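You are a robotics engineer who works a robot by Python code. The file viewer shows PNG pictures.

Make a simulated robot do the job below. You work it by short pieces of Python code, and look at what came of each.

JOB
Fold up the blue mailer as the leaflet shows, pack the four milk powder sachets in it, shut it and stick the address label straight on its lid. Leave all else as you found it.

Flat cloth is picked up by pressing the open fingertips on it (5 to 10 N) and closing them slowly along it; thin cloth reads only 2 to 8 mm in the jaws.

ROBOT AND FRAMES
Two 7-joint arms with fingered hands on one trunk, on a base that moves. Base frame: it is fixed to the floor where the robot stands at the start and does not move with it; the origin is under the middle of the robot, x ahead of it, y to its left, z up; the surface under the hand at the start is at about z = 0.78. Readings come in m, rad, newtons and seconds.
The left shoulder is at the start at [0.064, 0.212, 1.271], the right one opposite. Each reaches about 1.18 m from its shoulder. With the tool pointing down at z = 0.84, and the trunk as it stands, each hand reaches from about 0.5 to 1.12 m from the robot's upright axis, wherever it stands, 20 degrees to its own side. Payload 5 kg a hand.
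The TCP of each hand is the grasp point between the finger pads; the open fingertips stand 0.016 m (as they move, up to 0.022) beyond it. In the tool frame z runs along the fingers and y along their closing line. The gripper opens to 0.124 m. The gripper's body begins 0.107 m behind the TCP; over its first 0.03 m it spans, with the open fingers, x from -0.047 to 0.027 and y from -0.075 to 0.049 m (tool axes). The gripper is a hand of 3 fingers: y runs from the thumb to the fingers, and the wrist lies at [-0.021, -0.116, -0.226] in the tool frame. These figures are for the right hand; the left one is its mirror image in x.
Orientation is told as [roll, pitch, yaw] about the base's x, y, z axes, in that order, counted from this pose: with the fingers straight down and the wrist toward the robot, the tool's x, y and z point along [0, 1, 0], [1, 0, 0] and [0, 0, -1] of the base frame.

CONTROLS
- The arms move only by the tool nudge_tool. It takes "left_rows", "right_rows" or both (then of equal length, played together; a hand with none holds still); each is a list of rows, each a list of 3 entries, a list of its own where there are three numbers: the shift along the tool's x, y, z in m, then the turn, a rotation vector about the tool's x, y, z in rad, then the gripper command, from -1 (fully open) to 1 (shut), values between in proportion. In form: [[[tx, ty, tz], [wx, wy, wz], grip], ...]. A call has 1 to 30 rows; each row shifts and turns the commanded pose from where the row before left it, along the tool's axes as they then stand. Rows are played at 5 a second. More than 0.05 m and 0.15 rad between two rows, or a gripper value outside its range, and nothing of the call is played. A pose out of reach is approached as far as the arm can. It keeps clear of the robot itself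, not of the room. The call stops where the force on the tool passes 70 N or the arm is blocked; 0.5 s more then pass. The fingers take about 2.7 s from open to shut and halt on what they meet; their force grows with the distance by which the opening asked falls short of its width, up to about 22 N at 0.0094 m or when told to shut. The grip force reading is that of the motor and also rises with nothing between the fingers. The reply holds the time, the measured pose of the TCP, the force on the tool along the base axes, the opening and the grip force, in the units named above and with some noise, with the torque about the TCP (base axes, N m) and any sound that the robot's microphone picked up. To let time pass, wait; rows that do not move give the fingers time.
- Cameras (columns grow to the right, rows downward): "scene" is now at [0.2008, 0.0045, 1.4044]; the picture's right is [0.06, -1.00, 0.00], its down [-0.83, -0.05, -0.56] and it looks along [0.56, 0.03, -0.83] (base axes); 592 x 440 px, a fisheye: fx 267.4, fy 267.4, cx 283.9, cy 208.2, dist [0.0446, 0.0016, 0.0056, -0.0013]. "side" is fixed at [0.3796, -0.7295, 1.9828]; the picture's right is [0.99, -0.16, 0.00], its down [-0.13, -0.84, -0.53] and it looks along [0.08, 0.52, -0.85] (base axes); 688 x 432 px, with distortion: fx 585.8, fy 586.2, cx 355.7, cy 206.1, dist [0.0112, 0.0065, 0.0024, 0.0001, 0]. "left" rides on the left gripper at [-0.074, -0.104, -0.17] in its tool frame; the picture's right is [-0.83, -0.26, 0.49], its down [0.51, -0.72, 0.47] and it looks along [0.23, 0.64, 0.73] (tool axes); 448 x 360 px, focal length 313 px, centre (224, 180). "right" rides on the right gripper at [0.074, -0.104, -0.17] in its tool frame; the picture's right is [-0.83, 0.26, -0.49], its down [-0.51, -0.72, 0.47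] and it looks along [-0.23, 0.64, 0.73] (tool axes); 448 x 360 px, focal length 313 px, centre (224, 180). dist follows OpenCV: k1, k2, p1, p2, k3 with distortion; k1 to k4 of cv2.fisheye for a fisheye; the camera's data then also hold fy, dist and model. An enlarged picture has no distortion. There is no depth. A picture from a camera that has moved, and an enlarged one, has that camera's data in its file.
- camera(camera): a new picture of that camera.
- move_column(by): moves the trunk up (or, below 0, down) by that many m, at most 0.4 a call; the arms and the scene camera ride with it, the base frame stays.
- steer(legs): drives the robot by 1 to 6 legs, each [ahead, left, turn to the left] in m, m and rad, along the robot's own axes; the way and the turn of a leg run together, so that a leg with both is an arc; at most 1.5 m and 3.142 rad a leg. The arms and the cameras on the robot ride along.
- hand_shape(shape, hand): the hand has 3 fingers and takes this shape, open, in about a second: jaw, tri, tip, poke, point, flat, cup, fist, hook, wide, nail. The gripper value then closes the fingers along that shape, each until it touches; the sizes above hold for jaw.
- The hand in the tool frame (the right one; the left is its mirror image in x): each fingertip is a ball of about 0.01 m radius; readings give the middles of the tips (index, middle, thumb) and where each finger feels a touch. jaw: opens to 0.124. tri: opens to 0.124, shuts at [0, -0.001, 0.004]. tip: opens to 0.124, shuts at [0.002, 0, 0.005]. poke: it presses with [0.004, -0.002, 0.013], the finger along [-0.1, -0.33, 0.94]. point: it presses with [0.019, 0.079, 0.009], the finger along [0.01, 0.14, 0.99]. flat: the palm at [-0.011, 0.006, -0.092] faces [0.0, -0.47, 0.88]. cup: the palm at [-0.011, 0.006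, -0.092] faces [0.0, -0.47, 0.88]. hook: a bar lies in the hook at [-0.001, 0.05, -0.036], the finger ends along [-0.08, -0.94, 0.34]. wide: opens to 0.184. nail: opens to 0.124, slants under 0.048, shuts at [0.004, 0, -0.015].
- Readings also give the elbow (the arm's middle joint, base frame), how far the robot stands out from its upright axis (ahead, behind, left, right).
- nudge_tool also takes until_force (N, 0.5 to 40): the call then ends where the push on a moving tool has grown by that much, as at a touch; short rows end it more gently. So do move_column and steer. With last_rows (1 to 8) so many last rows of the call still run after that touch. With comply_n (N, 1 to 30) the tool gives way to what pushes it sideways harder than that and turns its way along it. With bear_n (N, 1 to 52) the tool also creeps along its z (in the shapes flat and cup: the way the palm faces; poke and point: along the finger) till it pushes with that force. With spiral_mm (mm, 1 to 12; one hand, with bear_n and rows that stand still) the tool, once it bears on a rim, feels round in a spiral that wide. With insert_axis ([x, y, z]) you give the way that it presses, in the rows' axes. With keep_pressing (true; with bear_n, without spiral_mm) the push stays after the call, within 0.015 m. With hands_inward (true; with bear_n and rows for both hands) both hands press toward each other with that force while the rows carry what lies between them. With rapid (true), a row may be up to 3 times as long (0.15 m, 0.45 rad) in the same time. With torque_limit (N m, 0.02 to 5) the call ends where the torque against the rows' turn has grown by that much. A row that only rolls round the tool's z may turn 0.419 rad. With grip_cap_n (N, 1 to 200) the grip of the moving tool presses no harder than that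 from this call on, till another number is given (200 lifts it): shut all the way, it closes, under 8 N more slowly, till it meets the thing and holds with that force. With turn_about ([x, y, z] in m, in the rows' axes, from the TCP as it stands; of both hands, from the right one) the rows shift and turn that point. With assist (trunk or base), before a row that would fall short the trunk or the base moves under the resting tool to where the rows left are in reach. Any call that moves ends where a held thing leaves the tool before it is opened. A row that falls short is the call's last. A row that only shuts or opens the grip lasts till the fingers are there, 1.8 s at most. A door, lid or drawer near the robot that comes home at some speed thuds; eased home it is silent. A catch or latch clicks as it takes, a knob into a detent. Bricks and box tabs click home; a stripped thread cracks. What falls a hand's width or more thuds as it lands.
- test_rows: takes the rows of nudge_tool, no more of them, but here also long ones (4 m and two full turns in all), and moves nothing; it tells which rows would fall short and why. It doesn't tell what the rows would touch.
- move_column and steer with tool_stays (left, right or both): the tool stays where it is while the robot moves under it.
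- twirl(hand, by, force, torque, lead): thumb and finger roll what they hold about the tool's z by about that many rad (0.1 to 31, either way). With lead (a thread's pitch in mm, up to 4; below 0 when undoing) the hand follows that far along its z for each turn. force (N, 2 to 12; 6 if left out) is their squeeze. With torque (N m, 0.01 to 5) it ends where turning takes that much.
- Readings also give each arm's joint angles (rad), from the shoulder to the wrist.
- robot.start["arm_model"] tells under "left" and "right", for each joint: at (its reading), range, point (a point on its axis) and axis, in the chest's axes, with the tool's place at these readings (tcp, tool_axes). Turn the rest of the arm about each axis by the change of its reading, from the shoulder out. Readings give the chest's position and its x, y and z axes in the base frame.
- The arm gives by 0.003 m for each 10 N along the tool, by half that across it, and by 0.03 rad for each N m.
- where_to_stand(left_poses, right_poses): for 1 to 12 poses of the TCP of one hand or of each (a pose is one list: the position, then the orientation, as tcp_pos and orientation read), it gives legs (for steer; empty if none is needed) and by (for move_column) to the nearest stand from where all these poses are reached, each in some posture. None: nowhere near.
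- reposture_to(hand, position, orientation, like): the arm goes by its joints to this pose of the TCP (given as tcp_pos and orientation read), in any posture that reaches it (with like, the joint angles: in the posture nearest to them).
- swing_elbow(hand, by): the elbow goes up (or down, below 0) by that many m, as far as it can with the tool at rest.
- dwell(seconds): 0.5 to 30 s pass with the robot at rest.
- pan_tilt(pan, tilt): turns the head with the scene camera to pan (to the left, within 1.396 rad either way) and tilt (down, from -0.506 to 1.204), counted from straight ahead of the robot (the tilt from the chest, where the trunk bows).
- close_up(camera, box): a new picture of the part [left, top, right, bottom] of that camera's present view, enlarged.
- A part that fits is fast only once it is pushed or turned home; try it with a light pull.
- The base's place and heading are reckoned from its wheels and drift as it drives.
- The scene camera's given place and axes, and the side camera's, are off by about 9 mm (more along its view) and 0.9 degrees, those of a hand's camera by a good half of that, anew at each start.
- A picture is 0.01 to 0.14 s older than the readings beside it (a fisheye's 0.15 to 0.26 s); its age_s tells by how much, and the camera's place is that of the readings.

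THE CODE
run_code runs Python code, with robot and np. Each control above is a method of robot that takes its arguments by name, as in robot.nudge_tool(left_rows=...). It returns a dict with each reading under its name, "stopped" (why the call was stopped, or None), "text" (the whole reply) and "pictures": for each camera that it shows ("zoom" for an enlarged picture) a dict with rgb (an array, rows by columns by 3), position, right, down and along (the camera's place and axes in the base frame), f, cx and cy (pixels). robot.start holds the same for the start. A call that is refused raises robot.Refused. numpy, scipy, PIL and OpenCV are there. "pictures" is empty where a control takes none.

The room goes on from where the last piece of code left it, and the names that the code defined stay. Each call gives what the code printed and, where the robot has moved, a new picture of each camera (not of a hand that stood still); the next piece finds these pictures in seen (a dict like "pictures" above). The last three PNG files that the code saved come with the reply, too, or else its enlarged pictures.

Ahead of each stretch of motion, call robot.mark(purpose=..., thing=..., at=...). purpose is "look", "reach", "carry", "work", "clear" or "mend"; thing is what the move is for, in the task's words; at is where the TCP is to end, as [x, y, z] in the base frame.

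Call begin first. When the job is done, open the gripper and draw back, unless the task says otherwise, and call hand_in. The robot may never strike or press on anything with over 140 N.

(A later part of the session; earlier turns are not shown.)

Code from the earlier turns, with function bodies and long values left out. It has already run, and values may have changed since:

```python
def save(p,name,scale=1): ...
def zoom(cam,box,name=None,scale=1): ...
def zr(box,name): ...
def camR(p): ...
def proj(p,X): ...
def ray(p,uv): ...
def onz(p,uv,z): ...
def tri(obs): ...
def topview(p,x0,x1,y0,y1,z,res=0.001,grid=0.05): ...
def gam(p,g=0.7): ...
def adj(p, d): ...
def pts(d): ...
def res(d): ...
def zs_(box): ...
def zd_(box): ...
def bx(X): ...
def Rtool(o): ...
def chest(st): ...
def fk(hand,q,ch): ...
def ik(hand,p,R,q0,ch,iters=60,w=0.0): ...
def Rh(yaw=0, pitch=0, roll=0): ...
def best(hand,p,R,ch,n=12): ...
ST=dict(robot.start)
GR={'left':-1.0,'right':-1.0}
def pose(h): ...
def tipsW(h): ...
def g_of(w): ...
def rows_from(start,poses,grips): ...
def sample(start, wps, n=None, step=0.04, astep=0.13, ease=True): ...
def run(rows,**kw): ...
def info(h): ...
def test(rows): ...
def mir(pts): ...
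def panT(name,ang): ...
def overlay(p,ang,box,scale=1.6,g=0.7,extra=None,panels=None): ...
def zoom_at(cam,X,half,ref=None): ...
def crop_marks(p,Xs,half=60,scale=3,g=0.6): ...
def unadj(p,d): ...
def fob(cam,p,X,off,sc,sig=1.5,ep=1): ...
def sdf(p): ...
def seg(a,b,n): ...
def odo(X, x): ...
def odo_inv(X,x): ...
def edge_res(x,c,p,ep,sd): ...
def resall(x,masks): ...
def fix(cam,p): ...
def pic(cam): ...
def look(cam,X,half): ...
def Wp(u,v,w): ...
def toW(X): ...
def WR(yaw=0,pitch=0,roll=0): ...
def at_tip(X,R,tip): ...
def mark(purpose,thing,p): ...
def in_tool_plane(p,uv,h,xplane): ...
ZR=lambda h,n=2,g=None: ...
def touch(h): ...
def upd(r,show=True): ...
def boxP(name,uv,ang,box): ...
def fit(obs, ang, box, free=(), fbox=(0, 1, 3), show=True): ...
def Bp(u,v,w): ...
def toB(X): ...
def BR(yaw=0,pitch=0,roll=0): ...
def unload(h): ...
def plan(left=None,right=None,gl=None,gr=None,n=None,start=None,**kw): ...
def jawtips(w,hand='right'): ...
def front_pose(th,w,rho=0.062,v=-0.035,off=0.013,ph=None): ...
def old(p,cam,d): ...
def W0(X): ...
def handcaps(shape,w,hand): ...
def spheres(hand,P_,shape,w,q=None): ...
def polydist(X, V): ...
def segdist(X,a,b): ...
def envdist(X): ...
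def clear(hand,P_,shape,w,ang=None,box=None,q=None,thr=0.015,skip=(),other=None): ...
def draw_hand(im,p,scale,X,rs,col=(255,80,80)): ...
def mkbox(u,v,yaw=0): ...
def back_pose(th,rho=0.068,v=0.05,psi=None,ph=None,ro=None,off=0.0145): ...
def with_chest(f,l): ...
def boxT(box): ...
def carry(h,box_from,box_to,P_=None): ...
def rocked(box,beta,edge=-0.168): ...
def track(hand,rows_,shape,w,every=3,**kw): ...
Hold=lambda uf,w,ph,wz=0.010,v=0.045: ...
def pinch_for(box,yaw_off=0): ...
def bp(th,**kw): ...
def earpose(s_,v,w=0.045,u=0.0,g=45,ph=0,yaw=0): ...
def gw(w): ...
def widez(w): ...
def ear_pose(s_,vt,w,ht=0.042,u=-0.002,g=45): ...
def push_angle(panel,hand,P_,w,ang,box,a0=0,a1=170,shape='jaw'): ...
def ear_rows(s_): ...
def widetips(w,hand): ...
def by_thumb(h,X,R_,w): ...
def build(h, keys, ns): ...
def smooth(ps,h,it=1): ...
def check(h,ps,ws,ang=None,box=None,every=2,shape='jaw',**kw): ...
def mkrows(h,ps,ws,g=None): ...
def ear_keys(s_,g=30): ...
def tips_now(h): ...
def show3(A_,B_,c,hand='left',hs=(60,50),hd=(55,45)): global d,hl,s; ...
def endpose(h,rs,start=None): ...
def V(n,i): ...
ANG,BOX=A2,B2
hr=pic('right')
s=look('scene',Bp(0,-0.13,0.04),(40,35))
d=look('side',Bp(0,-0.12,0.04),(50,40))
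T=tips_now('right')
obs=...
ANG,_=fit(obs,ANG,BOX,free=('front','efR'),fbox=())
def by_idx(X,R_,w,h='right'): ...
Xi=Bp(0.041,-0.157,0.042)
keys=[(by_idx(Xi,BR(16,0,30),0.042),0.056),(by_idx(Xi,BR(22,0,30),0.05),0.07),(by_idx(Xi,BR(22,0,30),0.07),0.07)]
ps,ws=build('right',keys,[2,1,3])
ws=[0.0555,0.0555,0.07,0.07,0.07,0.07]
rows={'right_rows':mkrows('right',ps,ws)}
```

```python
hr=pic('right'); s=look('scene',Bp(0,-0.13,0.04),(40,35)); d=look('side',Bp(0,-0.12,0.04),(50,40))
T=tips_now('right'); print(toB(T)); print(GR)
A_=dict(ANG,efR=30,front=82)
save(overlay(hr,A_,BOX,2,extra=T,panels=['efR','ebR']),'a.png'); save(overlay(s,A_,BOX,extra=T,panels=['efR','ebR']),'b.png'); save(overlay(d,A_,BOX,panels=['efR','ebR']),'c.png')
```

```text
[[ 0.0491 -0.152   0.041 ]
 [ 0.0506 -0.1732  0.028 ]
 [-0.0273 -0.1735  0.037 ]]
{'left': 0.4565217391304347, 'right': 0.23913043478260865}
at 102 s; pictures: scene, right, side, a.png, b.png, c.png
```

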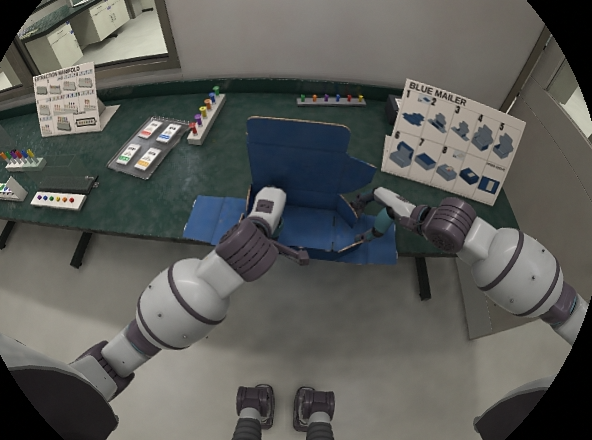

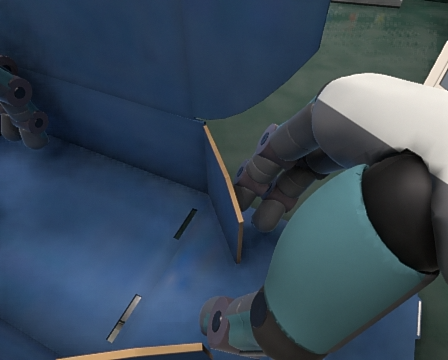

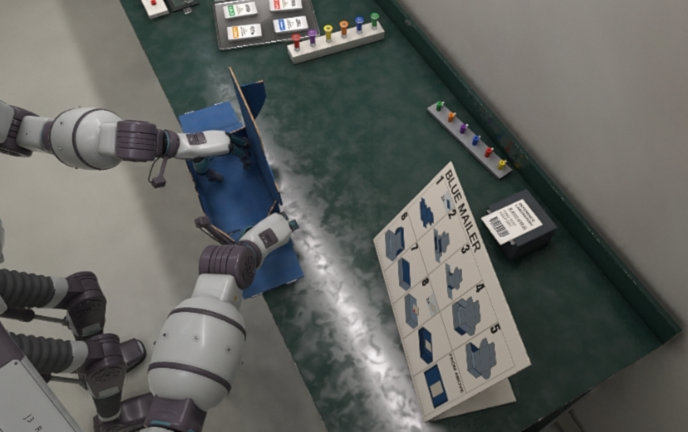

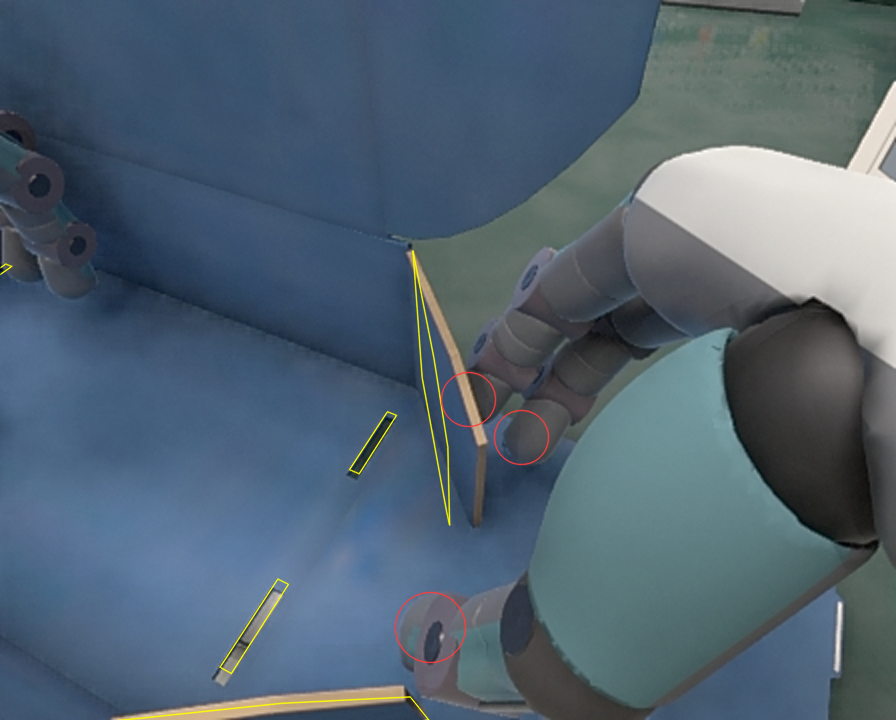

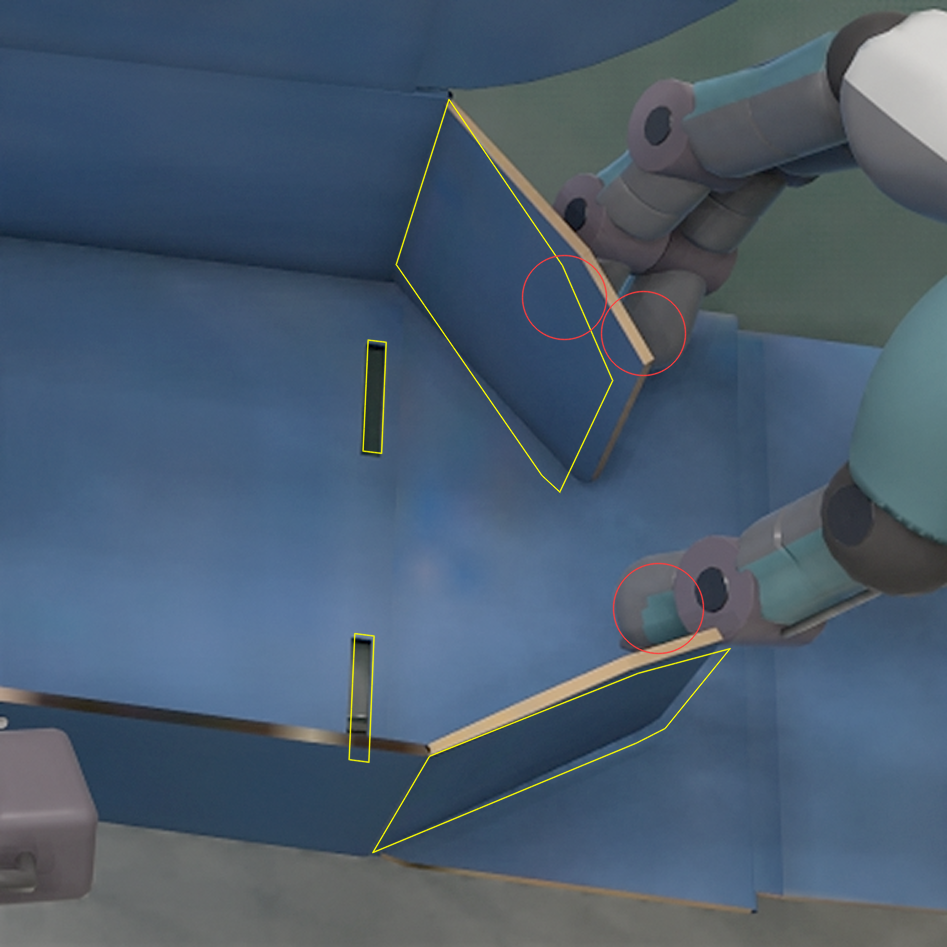

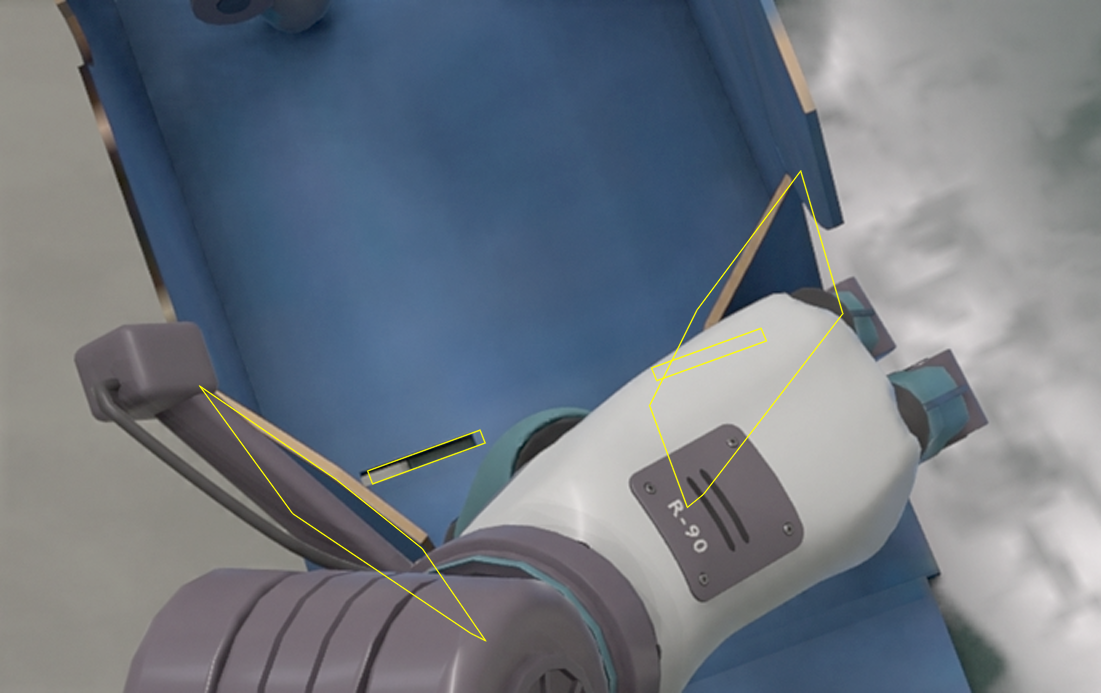

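```python
GR['right']=gw(0.0555); ANG.update(efR=32,front=82,ebR=48)
def K_(yaw,u,v,w,h=0.041): return (by_idx(Bp(u,v,h),BR(yaw,0,30),w),w)
keys=[K_(22,0.044,-0.159,0.0555),K_(26,0.036,-0.155,0.07),K_(22,0.026,-0.150,0.07),K_(8,0.031,-0.146,0.07),K_(0,0.040,-0.135,0.07),K_(-4,0.043,-0.103,0.07)]
ST['right_width']=0.0555
ps,ws=build('right',keys,[2,2,2,2,3,5])
ws=[0.0555,0.0555]+[0.07]*14
oth=spheres('left',pose('left'),'jaw',0.05,ST['left_joint angles'])
for P_,w in zip(ps,ws):
    print(toB(P_[0]+widetips(w,'right')@P_[1].T)[:,:2].round(3).tolist(),push_angle('efR','right',P_,w,ANG,BOX),push_angle('ebR','right',P_,w,ANG,BOX),clear('right',P_,'jaw',w,ANG,BOX,skip=('efR','ebR'),other=oth))
rows={'right_rows':mkrows('right',ps,ws)}
print(robot.test_rows(**rows)['text'][:100])
```

```text
[[0.046, -0.157], [0.052, -0.177], [-0.025, -0.185]] None (np.float64(53.0), np.str_('idx0')) ['duR/idx2 13']
[[0.044, -0.159], [0.052, -0.178], [-0.024, -0.195]] None (np.float64(53.0), np.str_('idx0')) ['duR/idx2 13']
[[0.043, -0.156], [0.052, -0.175], [-0.036, -0.2]] None (np.float64(56.0), np.str_('idx0')) ['duR/idx2 13']
[[0.036, -0.155], [0.045, -0.174], [-0.042, -0.202]] None (np.float64(61.0), np.str_('idx0')) ['duR/idx2 15']
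[[0.031, -0.152], [0.039, -0.171], [-0.048, -0.197]] None (np.float64(66.0), np.str_('idx0')) []
[[0.026, -0.15], [0.034, -0.169], [-0.055, -0.191]] (np.float64(31.0), np.str_('th0')) (np.float64(70.0), np.str_('idx0')) []
[[0.029, -0.148], [0.034, -0.168], [-0.057, -0.179]] (np.float64(36.0), np.str_('th0')) (np.float64(71.0), np.str_('idx0')) []
[[0.031, -0.146], [0.034, -0.167], [-0.058, -0.167]] (np.float64(43.0), np.str_('th0')) (np.float64(73.0), np.str_('idx0')) []
[[0.034, -0.142], [0.036, -0.163], [-0.055, -0.159]] (np.float64(52.0), np.str_('th0')) (np.float64(76.0), np.str_('idx0')) []
[[0.037, -0.139], [0.038, -0.159], [-0.053, -0.151]] (np.float64(62.0), np.str_('th0')) (np.float64(80.0), np.str_('idx0')) []
[[0.04, -0.135], [0.04, -0.156], [-0.051, -0.143]] (np.float64(73.0), np.str_('th0')) (np.float64(84.0), np.str_('idx0')) []
[[0.041, -0.129], [0.04, -0.149], [-0.05, -0.135]] (np.float64(85.0), np.str_('th0')) (np.float64(94.0), np.str_('idx0')) []
[[0.041, -0.122], [0.041, -0.143], [-0.05, -0.128]] (np.float64(99.0), np.str_('th0')) (np.float64(105.0), np.str_('idx0')) ['duR/idx2 14']
[[0.042, -0.116], [0.041, -0.136], [-0.049, -0.12]] (np.float64(112.0), np.str_('th0')) (np.float64(116.0), np.str_('idx0')) ['duR/idx2 12']
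[[0.042, -0.109], [0.041, -0.13], [-0.048, -0.112]] (np.float64(124.0), np.str_('th0')) (np.float64(126.0), np.str_('idx0')) ['back/idx2 12', 'duR/idx2 10']
[[0.043, -0.103], [0.042, -0.124], [-0.048, -0.105]] (np.float64(133.0), np.str_('th0')) (np.float64(135.0), np.str_('idx0')) ['back/idx2 9', 'lid/idx2 13', 'duR/idx2 9']
  max step 0.007 0.122 16
every row is in reach
right fingertips at the last pose, as now bent (base frame): [[0.293, 0.031, 0
at 102 s; pictures: scene, side
```

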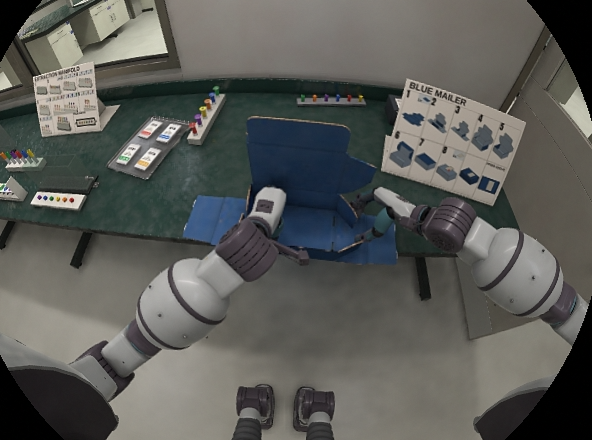

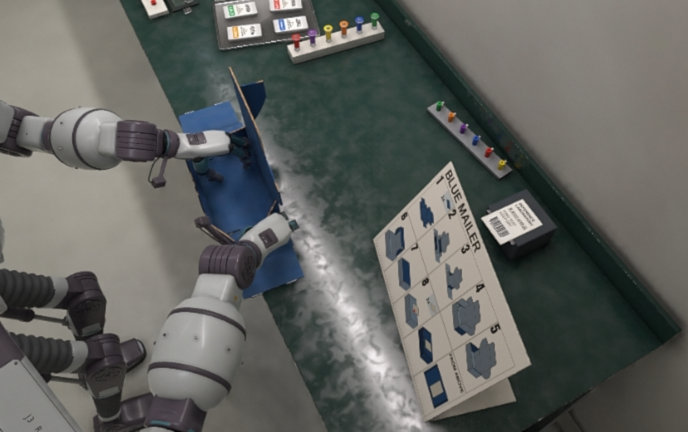

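```python
mark('work','blue mailer: fold the right ears in',ps[-1][0])
r=run(rows)
print(toB(tipsW('right')),[None if t is None else toB(Wp(*t)).round(3) for t in (touch('right') or [])]); info('left')
```

```text
t=106.0 stopped: None []
  right p [0.2553 0.0119 0.8211] o [30.1  0.2 11.6] F [-0.2, 0.1, -1.5] T [0.04, 0.01, 0.01] w 0.0696 gf 0.1 elb [0.0432, -0.5589, 0.95] q [0.578, 0.855, -0.686, 2.316, 0.318, -1.068, 1.386]
[[ 0.0407 -0.1028  0.0394]
 [ 0.0387 -0.1228  0.0286]
 [-0.0496 -0.1034  0.0364]] [array([ 0.034, -0.136,  0.134]), None, None]
  left p [0.2269 0.1613 0.8108] o [  0.1 -17.5  17. ] F [-1.0, -0.6, 0.4] T [-0.02, 0.0, 0.03] w 0.0492 gf 0.1 elb [-0.3086, 0.3398, 0.8365] q [0.492, 0.466, -0.689, 2.288, -0.25, -1.328, 0.792]
at 106 s; pictures: scene, right, side
```

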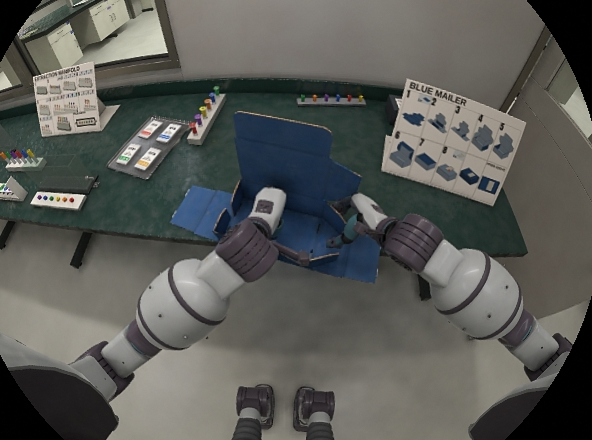

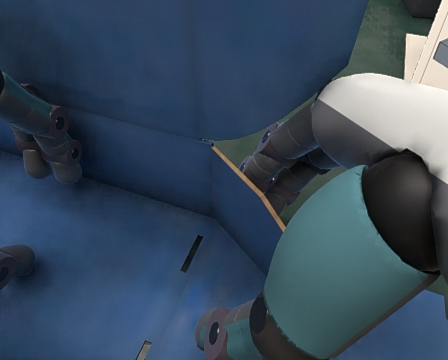

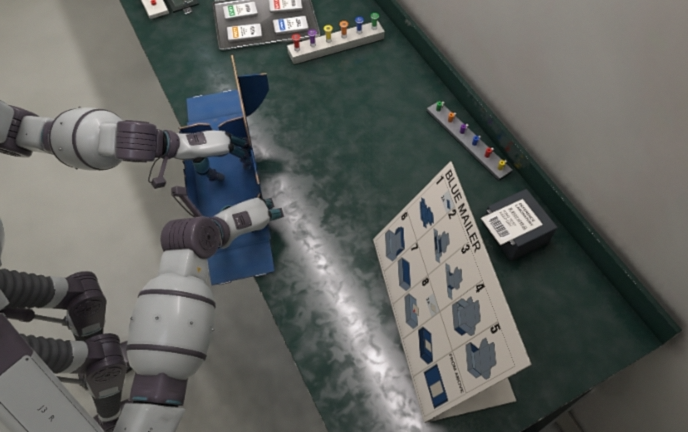

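```python
hr=pic('right'); hl=pic('left'); s=look('scene',Bp(-0.02,0.02,0.04),(115,85)); d=look('side',Bp(-0.02,0.0,0.04),(130,115))
B0=mkbox(-0.125,0.035,-20)
save(overlay(hr,ANG,B0,2,panels=['base']),'a.png'); save(overlay(s,ANG,B0,panels=['base']),'b.png'); save(overlay(d,ANG,B0,panels=['base']),'c.png')
```

```text
at 106 s; pictures: a.png, b.png, c.png
```

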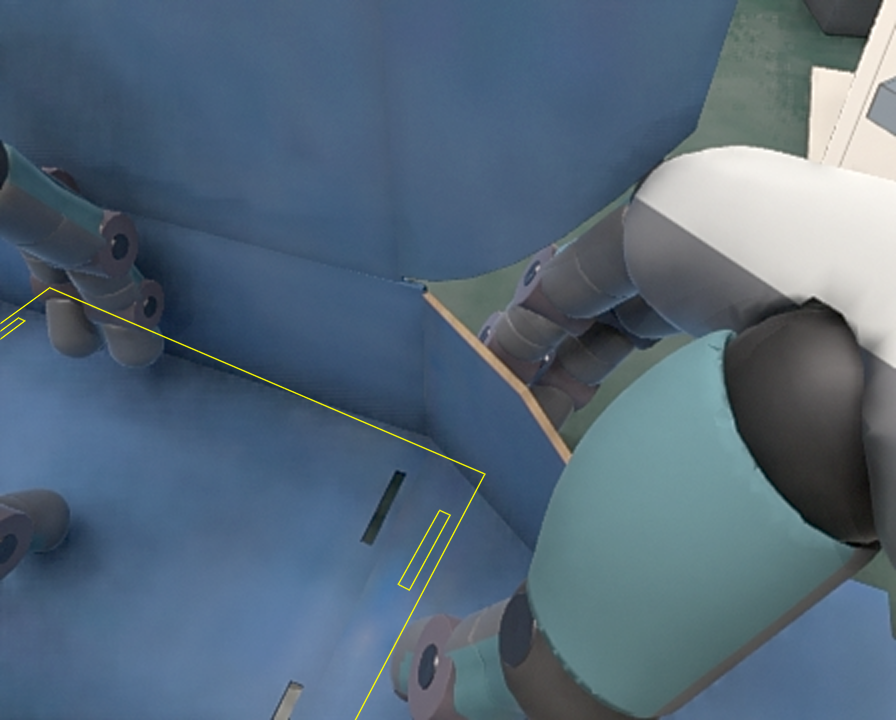

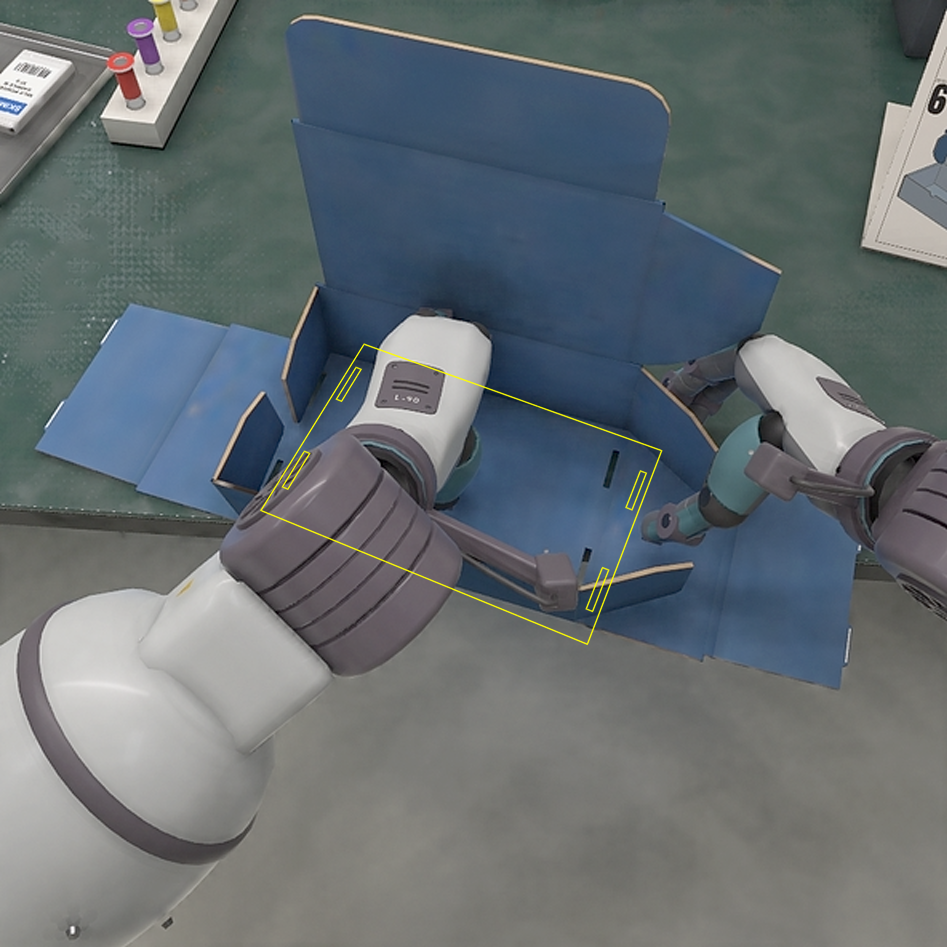

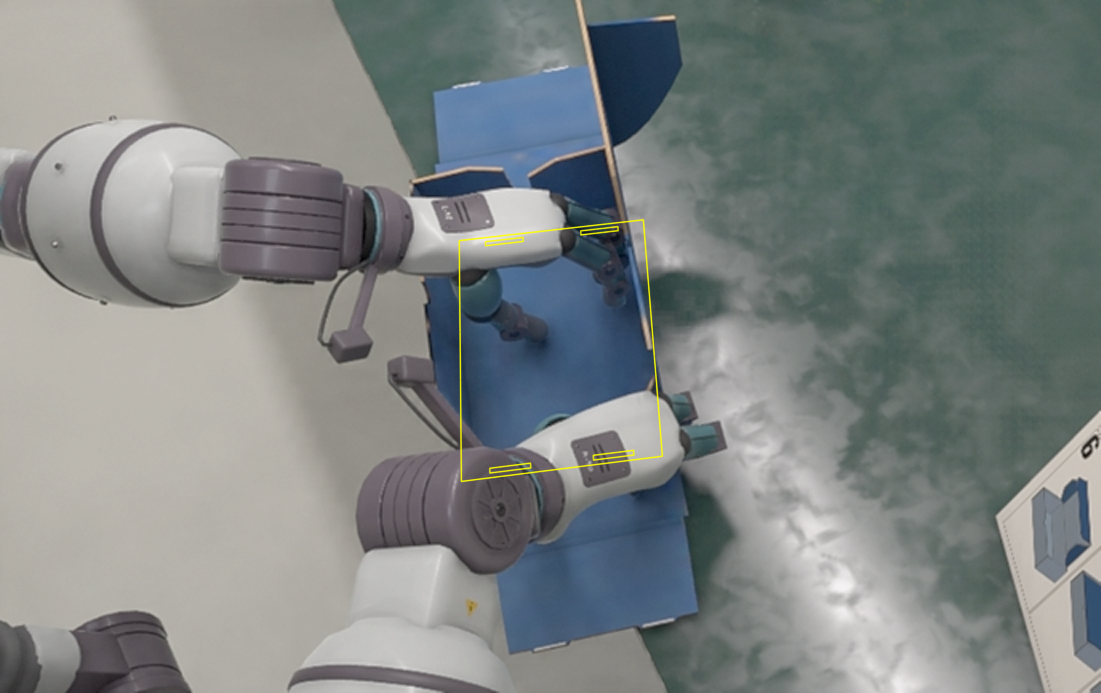

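```python
obs=[(s,1.6,'inL',V('inL',1),(36,450)),(s,1.6,'inL',V('inL',10),(131,304)),(s,1.6,'inR',V('inR',1),(839,688)),(s,1.6,'outR',V('outR',1),(703,660)),
     (d,1.6,'inL',V('inL',1),(434,92)),(d,1.6,'inR',V('inR',1),(510,654)),(d,1.6,'inR',V('inR',10),(696,611)),
     (s,1.6,'ebR',V('ebR',5),(642,369)),(s,1.6,'ebR',V('ebR',4),(690,415)),(hr,2,'ebR',V('ebR',5),(424,294)),(hr,2,'ebR',V('ebR',4),(521,393)),
     (s,1.6,'efR',V('efR',3),(692,563)),(s,1.6,'efR',V('efR',4),(655,567)),(s,1.6,'efL',V('efL',5),(217,481)),(s,1.6,'efL',V('efL',3),(265,394)),(s,1.6,'ebL',V('ebL',5),(318,289)),(s,1.6,'ebL',V('ebL',3),(286,380)),
     (s,1.6,'lid',V('lid',2),(663,211)),(s,1.6,'duR',V('duR',6),(780,273)),(d,1.6,'duL',V('duL',6),(675,17)),(d,1.6,'efL',V('efL',5),(411,182))]
A2,B2=fit(obs,ANG,mkbox(-0.13,0.06,-15),free=('front','back','lid','efR','ebR','duR','efL','ebL','duL'))
T=tips_now('right')
save(overlay(hr,A2,B2,2,extra=T),'a.png'); save(overlay(s,A2,B2,extra=T),'b.png'); save(overlay(d,A2,B2),'c.png')
ANG,BOX=A2,B2
print(toB(T),toB(tips_now('left')),toW(tips_now('left')))
```

```text
res [[-1, -1], [-1, 0], [-1, 2], [-1, 0], [-1, 0], [1, 0], [4, 0], [-1, -1], [2, 1], [3, 1], [0, 0], [0, 0], [0, 1], [-4, -1], [0, 0], [-2, -3], [0, 0], [0, -2], [1, 0], [-4, 1], [1, -1]]
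box W [-0.1207  0.0523  0.002 ] yaw -14.3 [] {'front': 83.4, 'back': 90.8, 'efL': 90.4, 'efR': 33.4, 'lid': 1.1, 'duL': -80.1, 'duR': -1.9, 'ebL': 94.3, 'ebR': 33.1}
[[ 0.076  -0.1373  0.039 ]
 [ 0.0778 -0.1586  0.027 ]
 [-0.0131 -0.1533  0.036 ]] [[ 0.0535 -0.0033  0.035 ]
 [ 0.0499  0.0212  0.035 ]
 [-0.0142 -0.0065  0.016 ]] [[-0.0697  0.0359  0.035 ]
 [-0.067   0.0605  0.035 ]
 [-0.136   0.0495  0.016 ]]
at 106 s; pictures: scene, side, a.png, b.png, c.png
```

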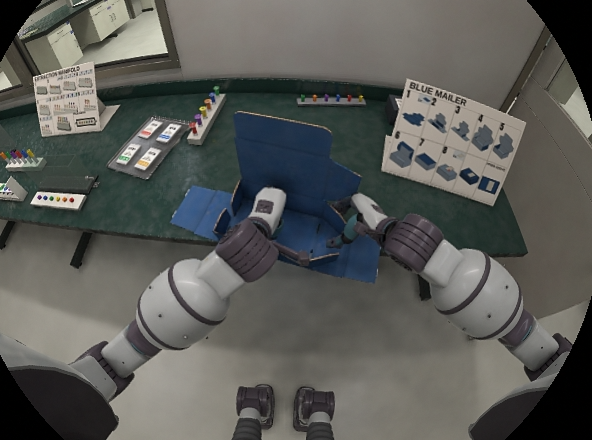

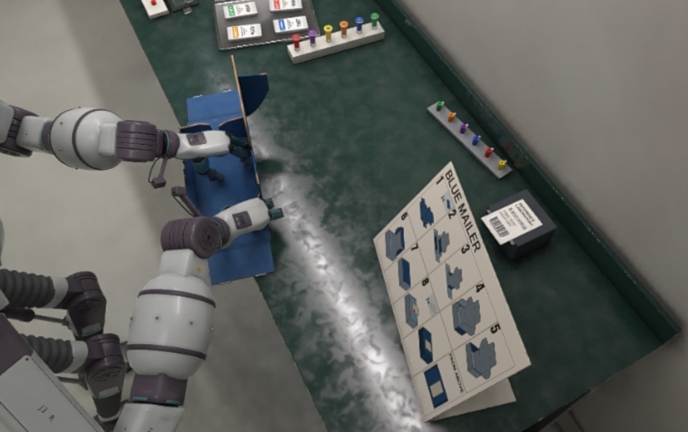

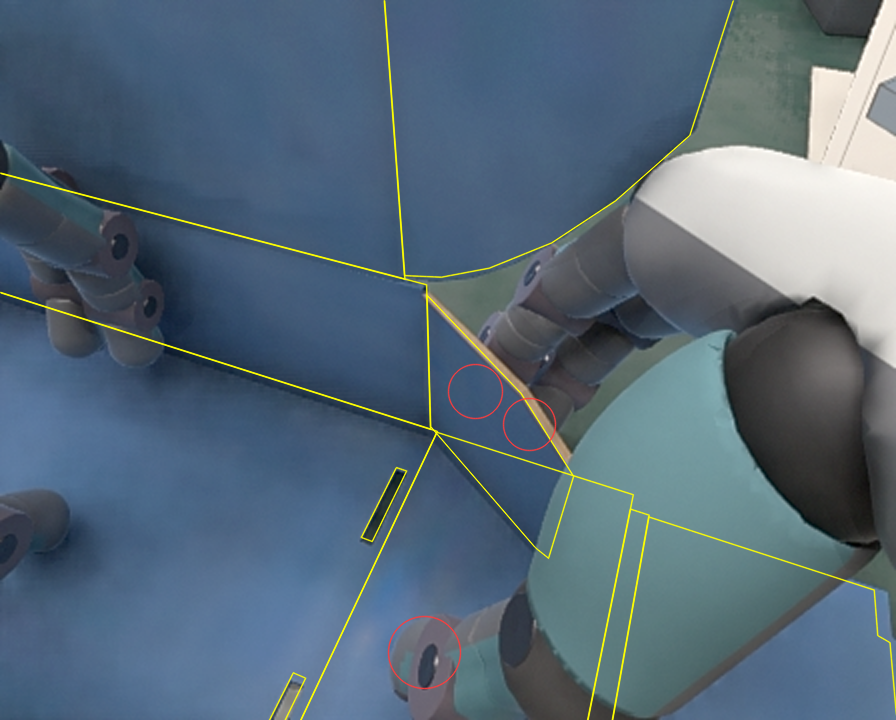

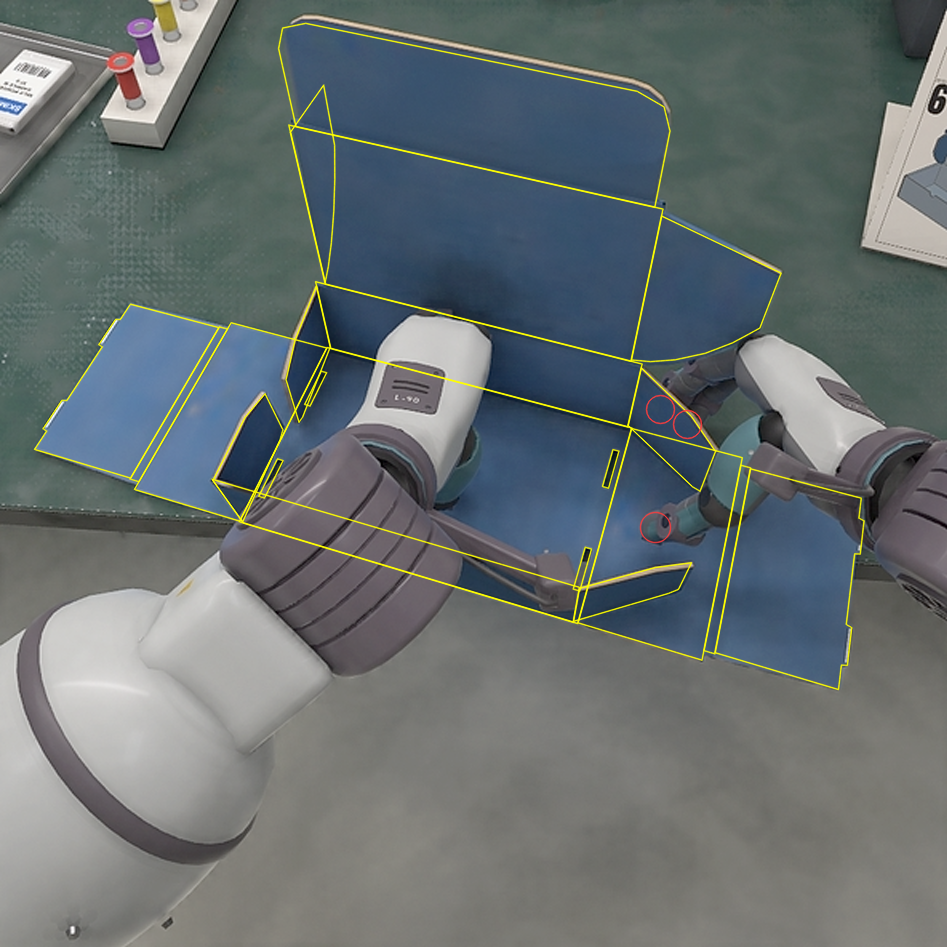

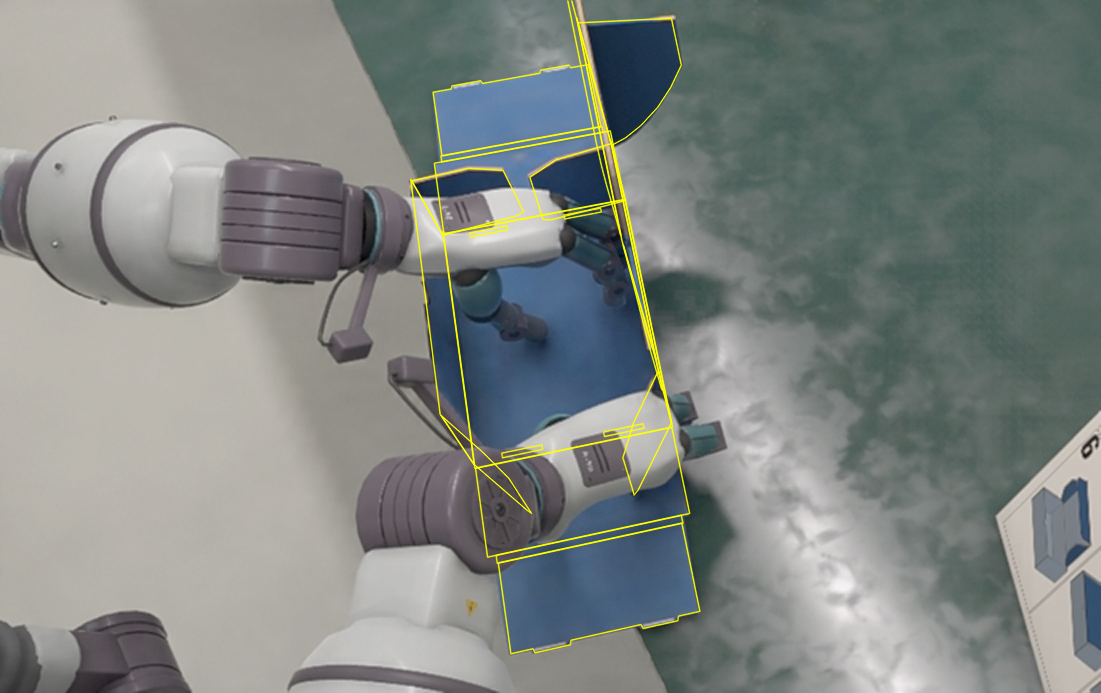

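```python
print(clear('right',pose('right'),'jaw',0.07,ANG,BOX)); print(clear('left',pose('left'),'jaw',0.05,ANG,BOX))
# left: slide to the holding place and press
Rl=BR(0,18,0)
kl=[(by_thumb('left',Bp(-0.018,0.005,0.022),BR(6,18,0),0.05),0.05),(by_thumb('left',Bp(-0.024,0.045,0.022),Rl,0.05),0.05),(by_thumb('left',Bp(-0.024,0.045,0.008),Rl,0.05),0.05)]
psl,wsl=build('left',kl,[1,3,3])
check('left',psl,wsl,ANG,BOX,every=1)
kr=[K_(8,0.072,-0.158,0.07),K_(14,0.062,-0.176,0.07)]
psr,wsr=build('right',kr,[3,4])
check('right',psr,wsr,ANG,BOX,every=1)
rows={'left_rows':mkrows('left',psl,wsl),'right_rows':mkrows('right',psr,wsr)}
for r_ in rows['left_rows']: r_[2]=GR['left']
for r_ in rows['right_rows']: r_[2]=GR['right']
print(toB(psr[-1][0]+widetips(0.07,'right')@psr[-1][1].T))
print(robot.test_rows(**rows)['text'][:100])
```

```text
['back/idx0 8', 'efR/th1 13', 'ebR/idx0 -4', 'duR/palm0 -2']
['table/th0 5', 'base/th0 2', 'back/mid2 1', 'lid/mid2 -2']
   left 0 e0.000  ['table/th0 11', 'base/th0 8', 'back/mid1 5', 'lid/mid2 2']
   left 1 e0.000  ['table/th0 11', 'base/th0 8', 'front/th2 14', 'back/mid1 6', 'lid/mid2 3']
   left 2 e0.000  ['table/th0 11', 'base/th0 8', 'front/th2 12', 'back/mid1 8', 'lid/mid2 4']
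   left 3 e0.000  ['table/th0 11', 'base/th0 8', 'front/th2 10', 'back/mid1 9', 'lid/mid2 5']
   left 4 e0.000  ['table/th0 6', 'base/th0 3', 'front/th2 9', 'back/mid2 8', 'lid/mid2 5']
   left 5 e0.000  ['table/th0 2', 'base/th0 -1', 'front/th2 9', 'back/mid2 6', 'lid/mid2 5']
   left 6 e0.000 [ 0.47  0.68 -0.63  2.29 -0.01 -1.08  0.73] ['table/th0 -3', 'base/th0 -6', 'front/th2 8', 'back/mid2 6', 'lid/mid2 6']
   right 0 e0.000  ['efR/th1 10', 'ebR/idx0 -2', 'duR/palm0 4']
   right 1 e0.000  ['efR/th1 9', 'ebR/idx0 1', 'duR/idx2 10']
   right 2 e0.000  ['efR/th1 10', 'ebR/idx0 3']
   right 3 e0.000  ['efR/th0 12', 'ebR/idx0 4']
   right 4 e0.000  ['efR/th0 14', 'ebR/idx0 4']
   right 5 e0.000  ['ebR/idx0 4']
   right 6 e0.000 [ 0.55  1.04 -0.67  2.32  0.49 -0.86  1.28] ['ebR/idx0 5']
  max step 0.012 0.09 7
  max step 0.007 0.026 7
[[ 0.062  -0.176   0.041 ]
 [ 0.067  -0.1961  0.0285]
 [-0.0239 -0.2058  0.038 ]]
every row is in reach
left fingertips at the last pose, as now bent (base frame): [[0.246, 0.199, 0.
at 106 s; pictures: scene, side
```

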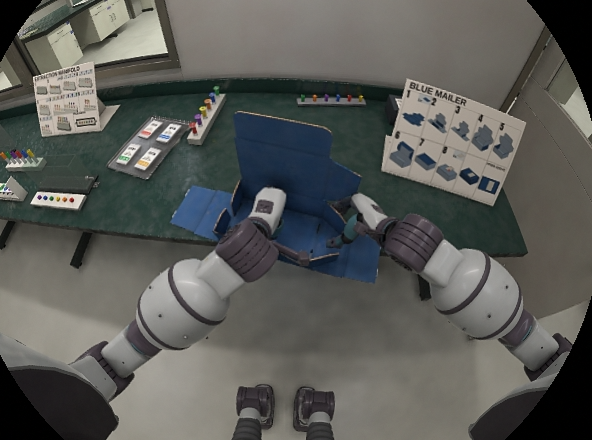

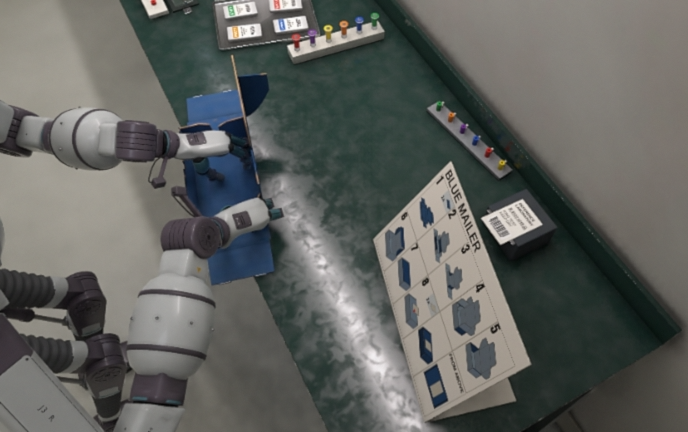

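```python
mark('mend','blue mailer: hold the base again, fingers back to the right ears',psr[-1][0])
r=run(rows)
print(toB(tipsW('left')),touch('left'),touch('right'))
hr=pic('right'); s=look('scene',Bp(0,-0.1,0.04),(60,50)); d=look('side',Bp(-0.02,0.0,0.04),(130,115))
save(overlay(hr,ANG,BOX,2),'a.png'); save(overlay(s,ANG,BOX),'b.png'); save(overlay(d,ANG,BOX),'c.png')
```

```text
t=107.9 stopped: None []
  left p [0.2103 0.2036 0.8093] o [  0.3 -17.4   5.6] F [-4.8, 1.1, 15.6] T [-0.07, 0.66, -0.06] w 0.0481 gf 0.0 elb [-0.3435, 0.422, 0.8885] q [0.489, 0.681, -0.628, 2.306, 0.012, -1.11, 0.719]
  right p [ 0.2469 -0.0318  0.8206] o [29.7 -0.4 20. ] F [-0.3, 0.1, 0.5] T [-0.03, -0.01, 0.03] w 0.0698 gf 0.1 elb [0.0452, -0.6184, 1.017] q [0.56, 1.035, -0.684, 2.32, 0.475, -0.864, 1.278]
[[ 0.0412  0.034   0.0334]
 [ 0.0421  0.0589  0.0348]
 [-0.0242  0.0454  0.0147]] [None, None, array([-0.1342,  0.0976,  0.0009])] None
at 108 s; pictures: scene, right, left, side, a.png, b.png, c.png
```

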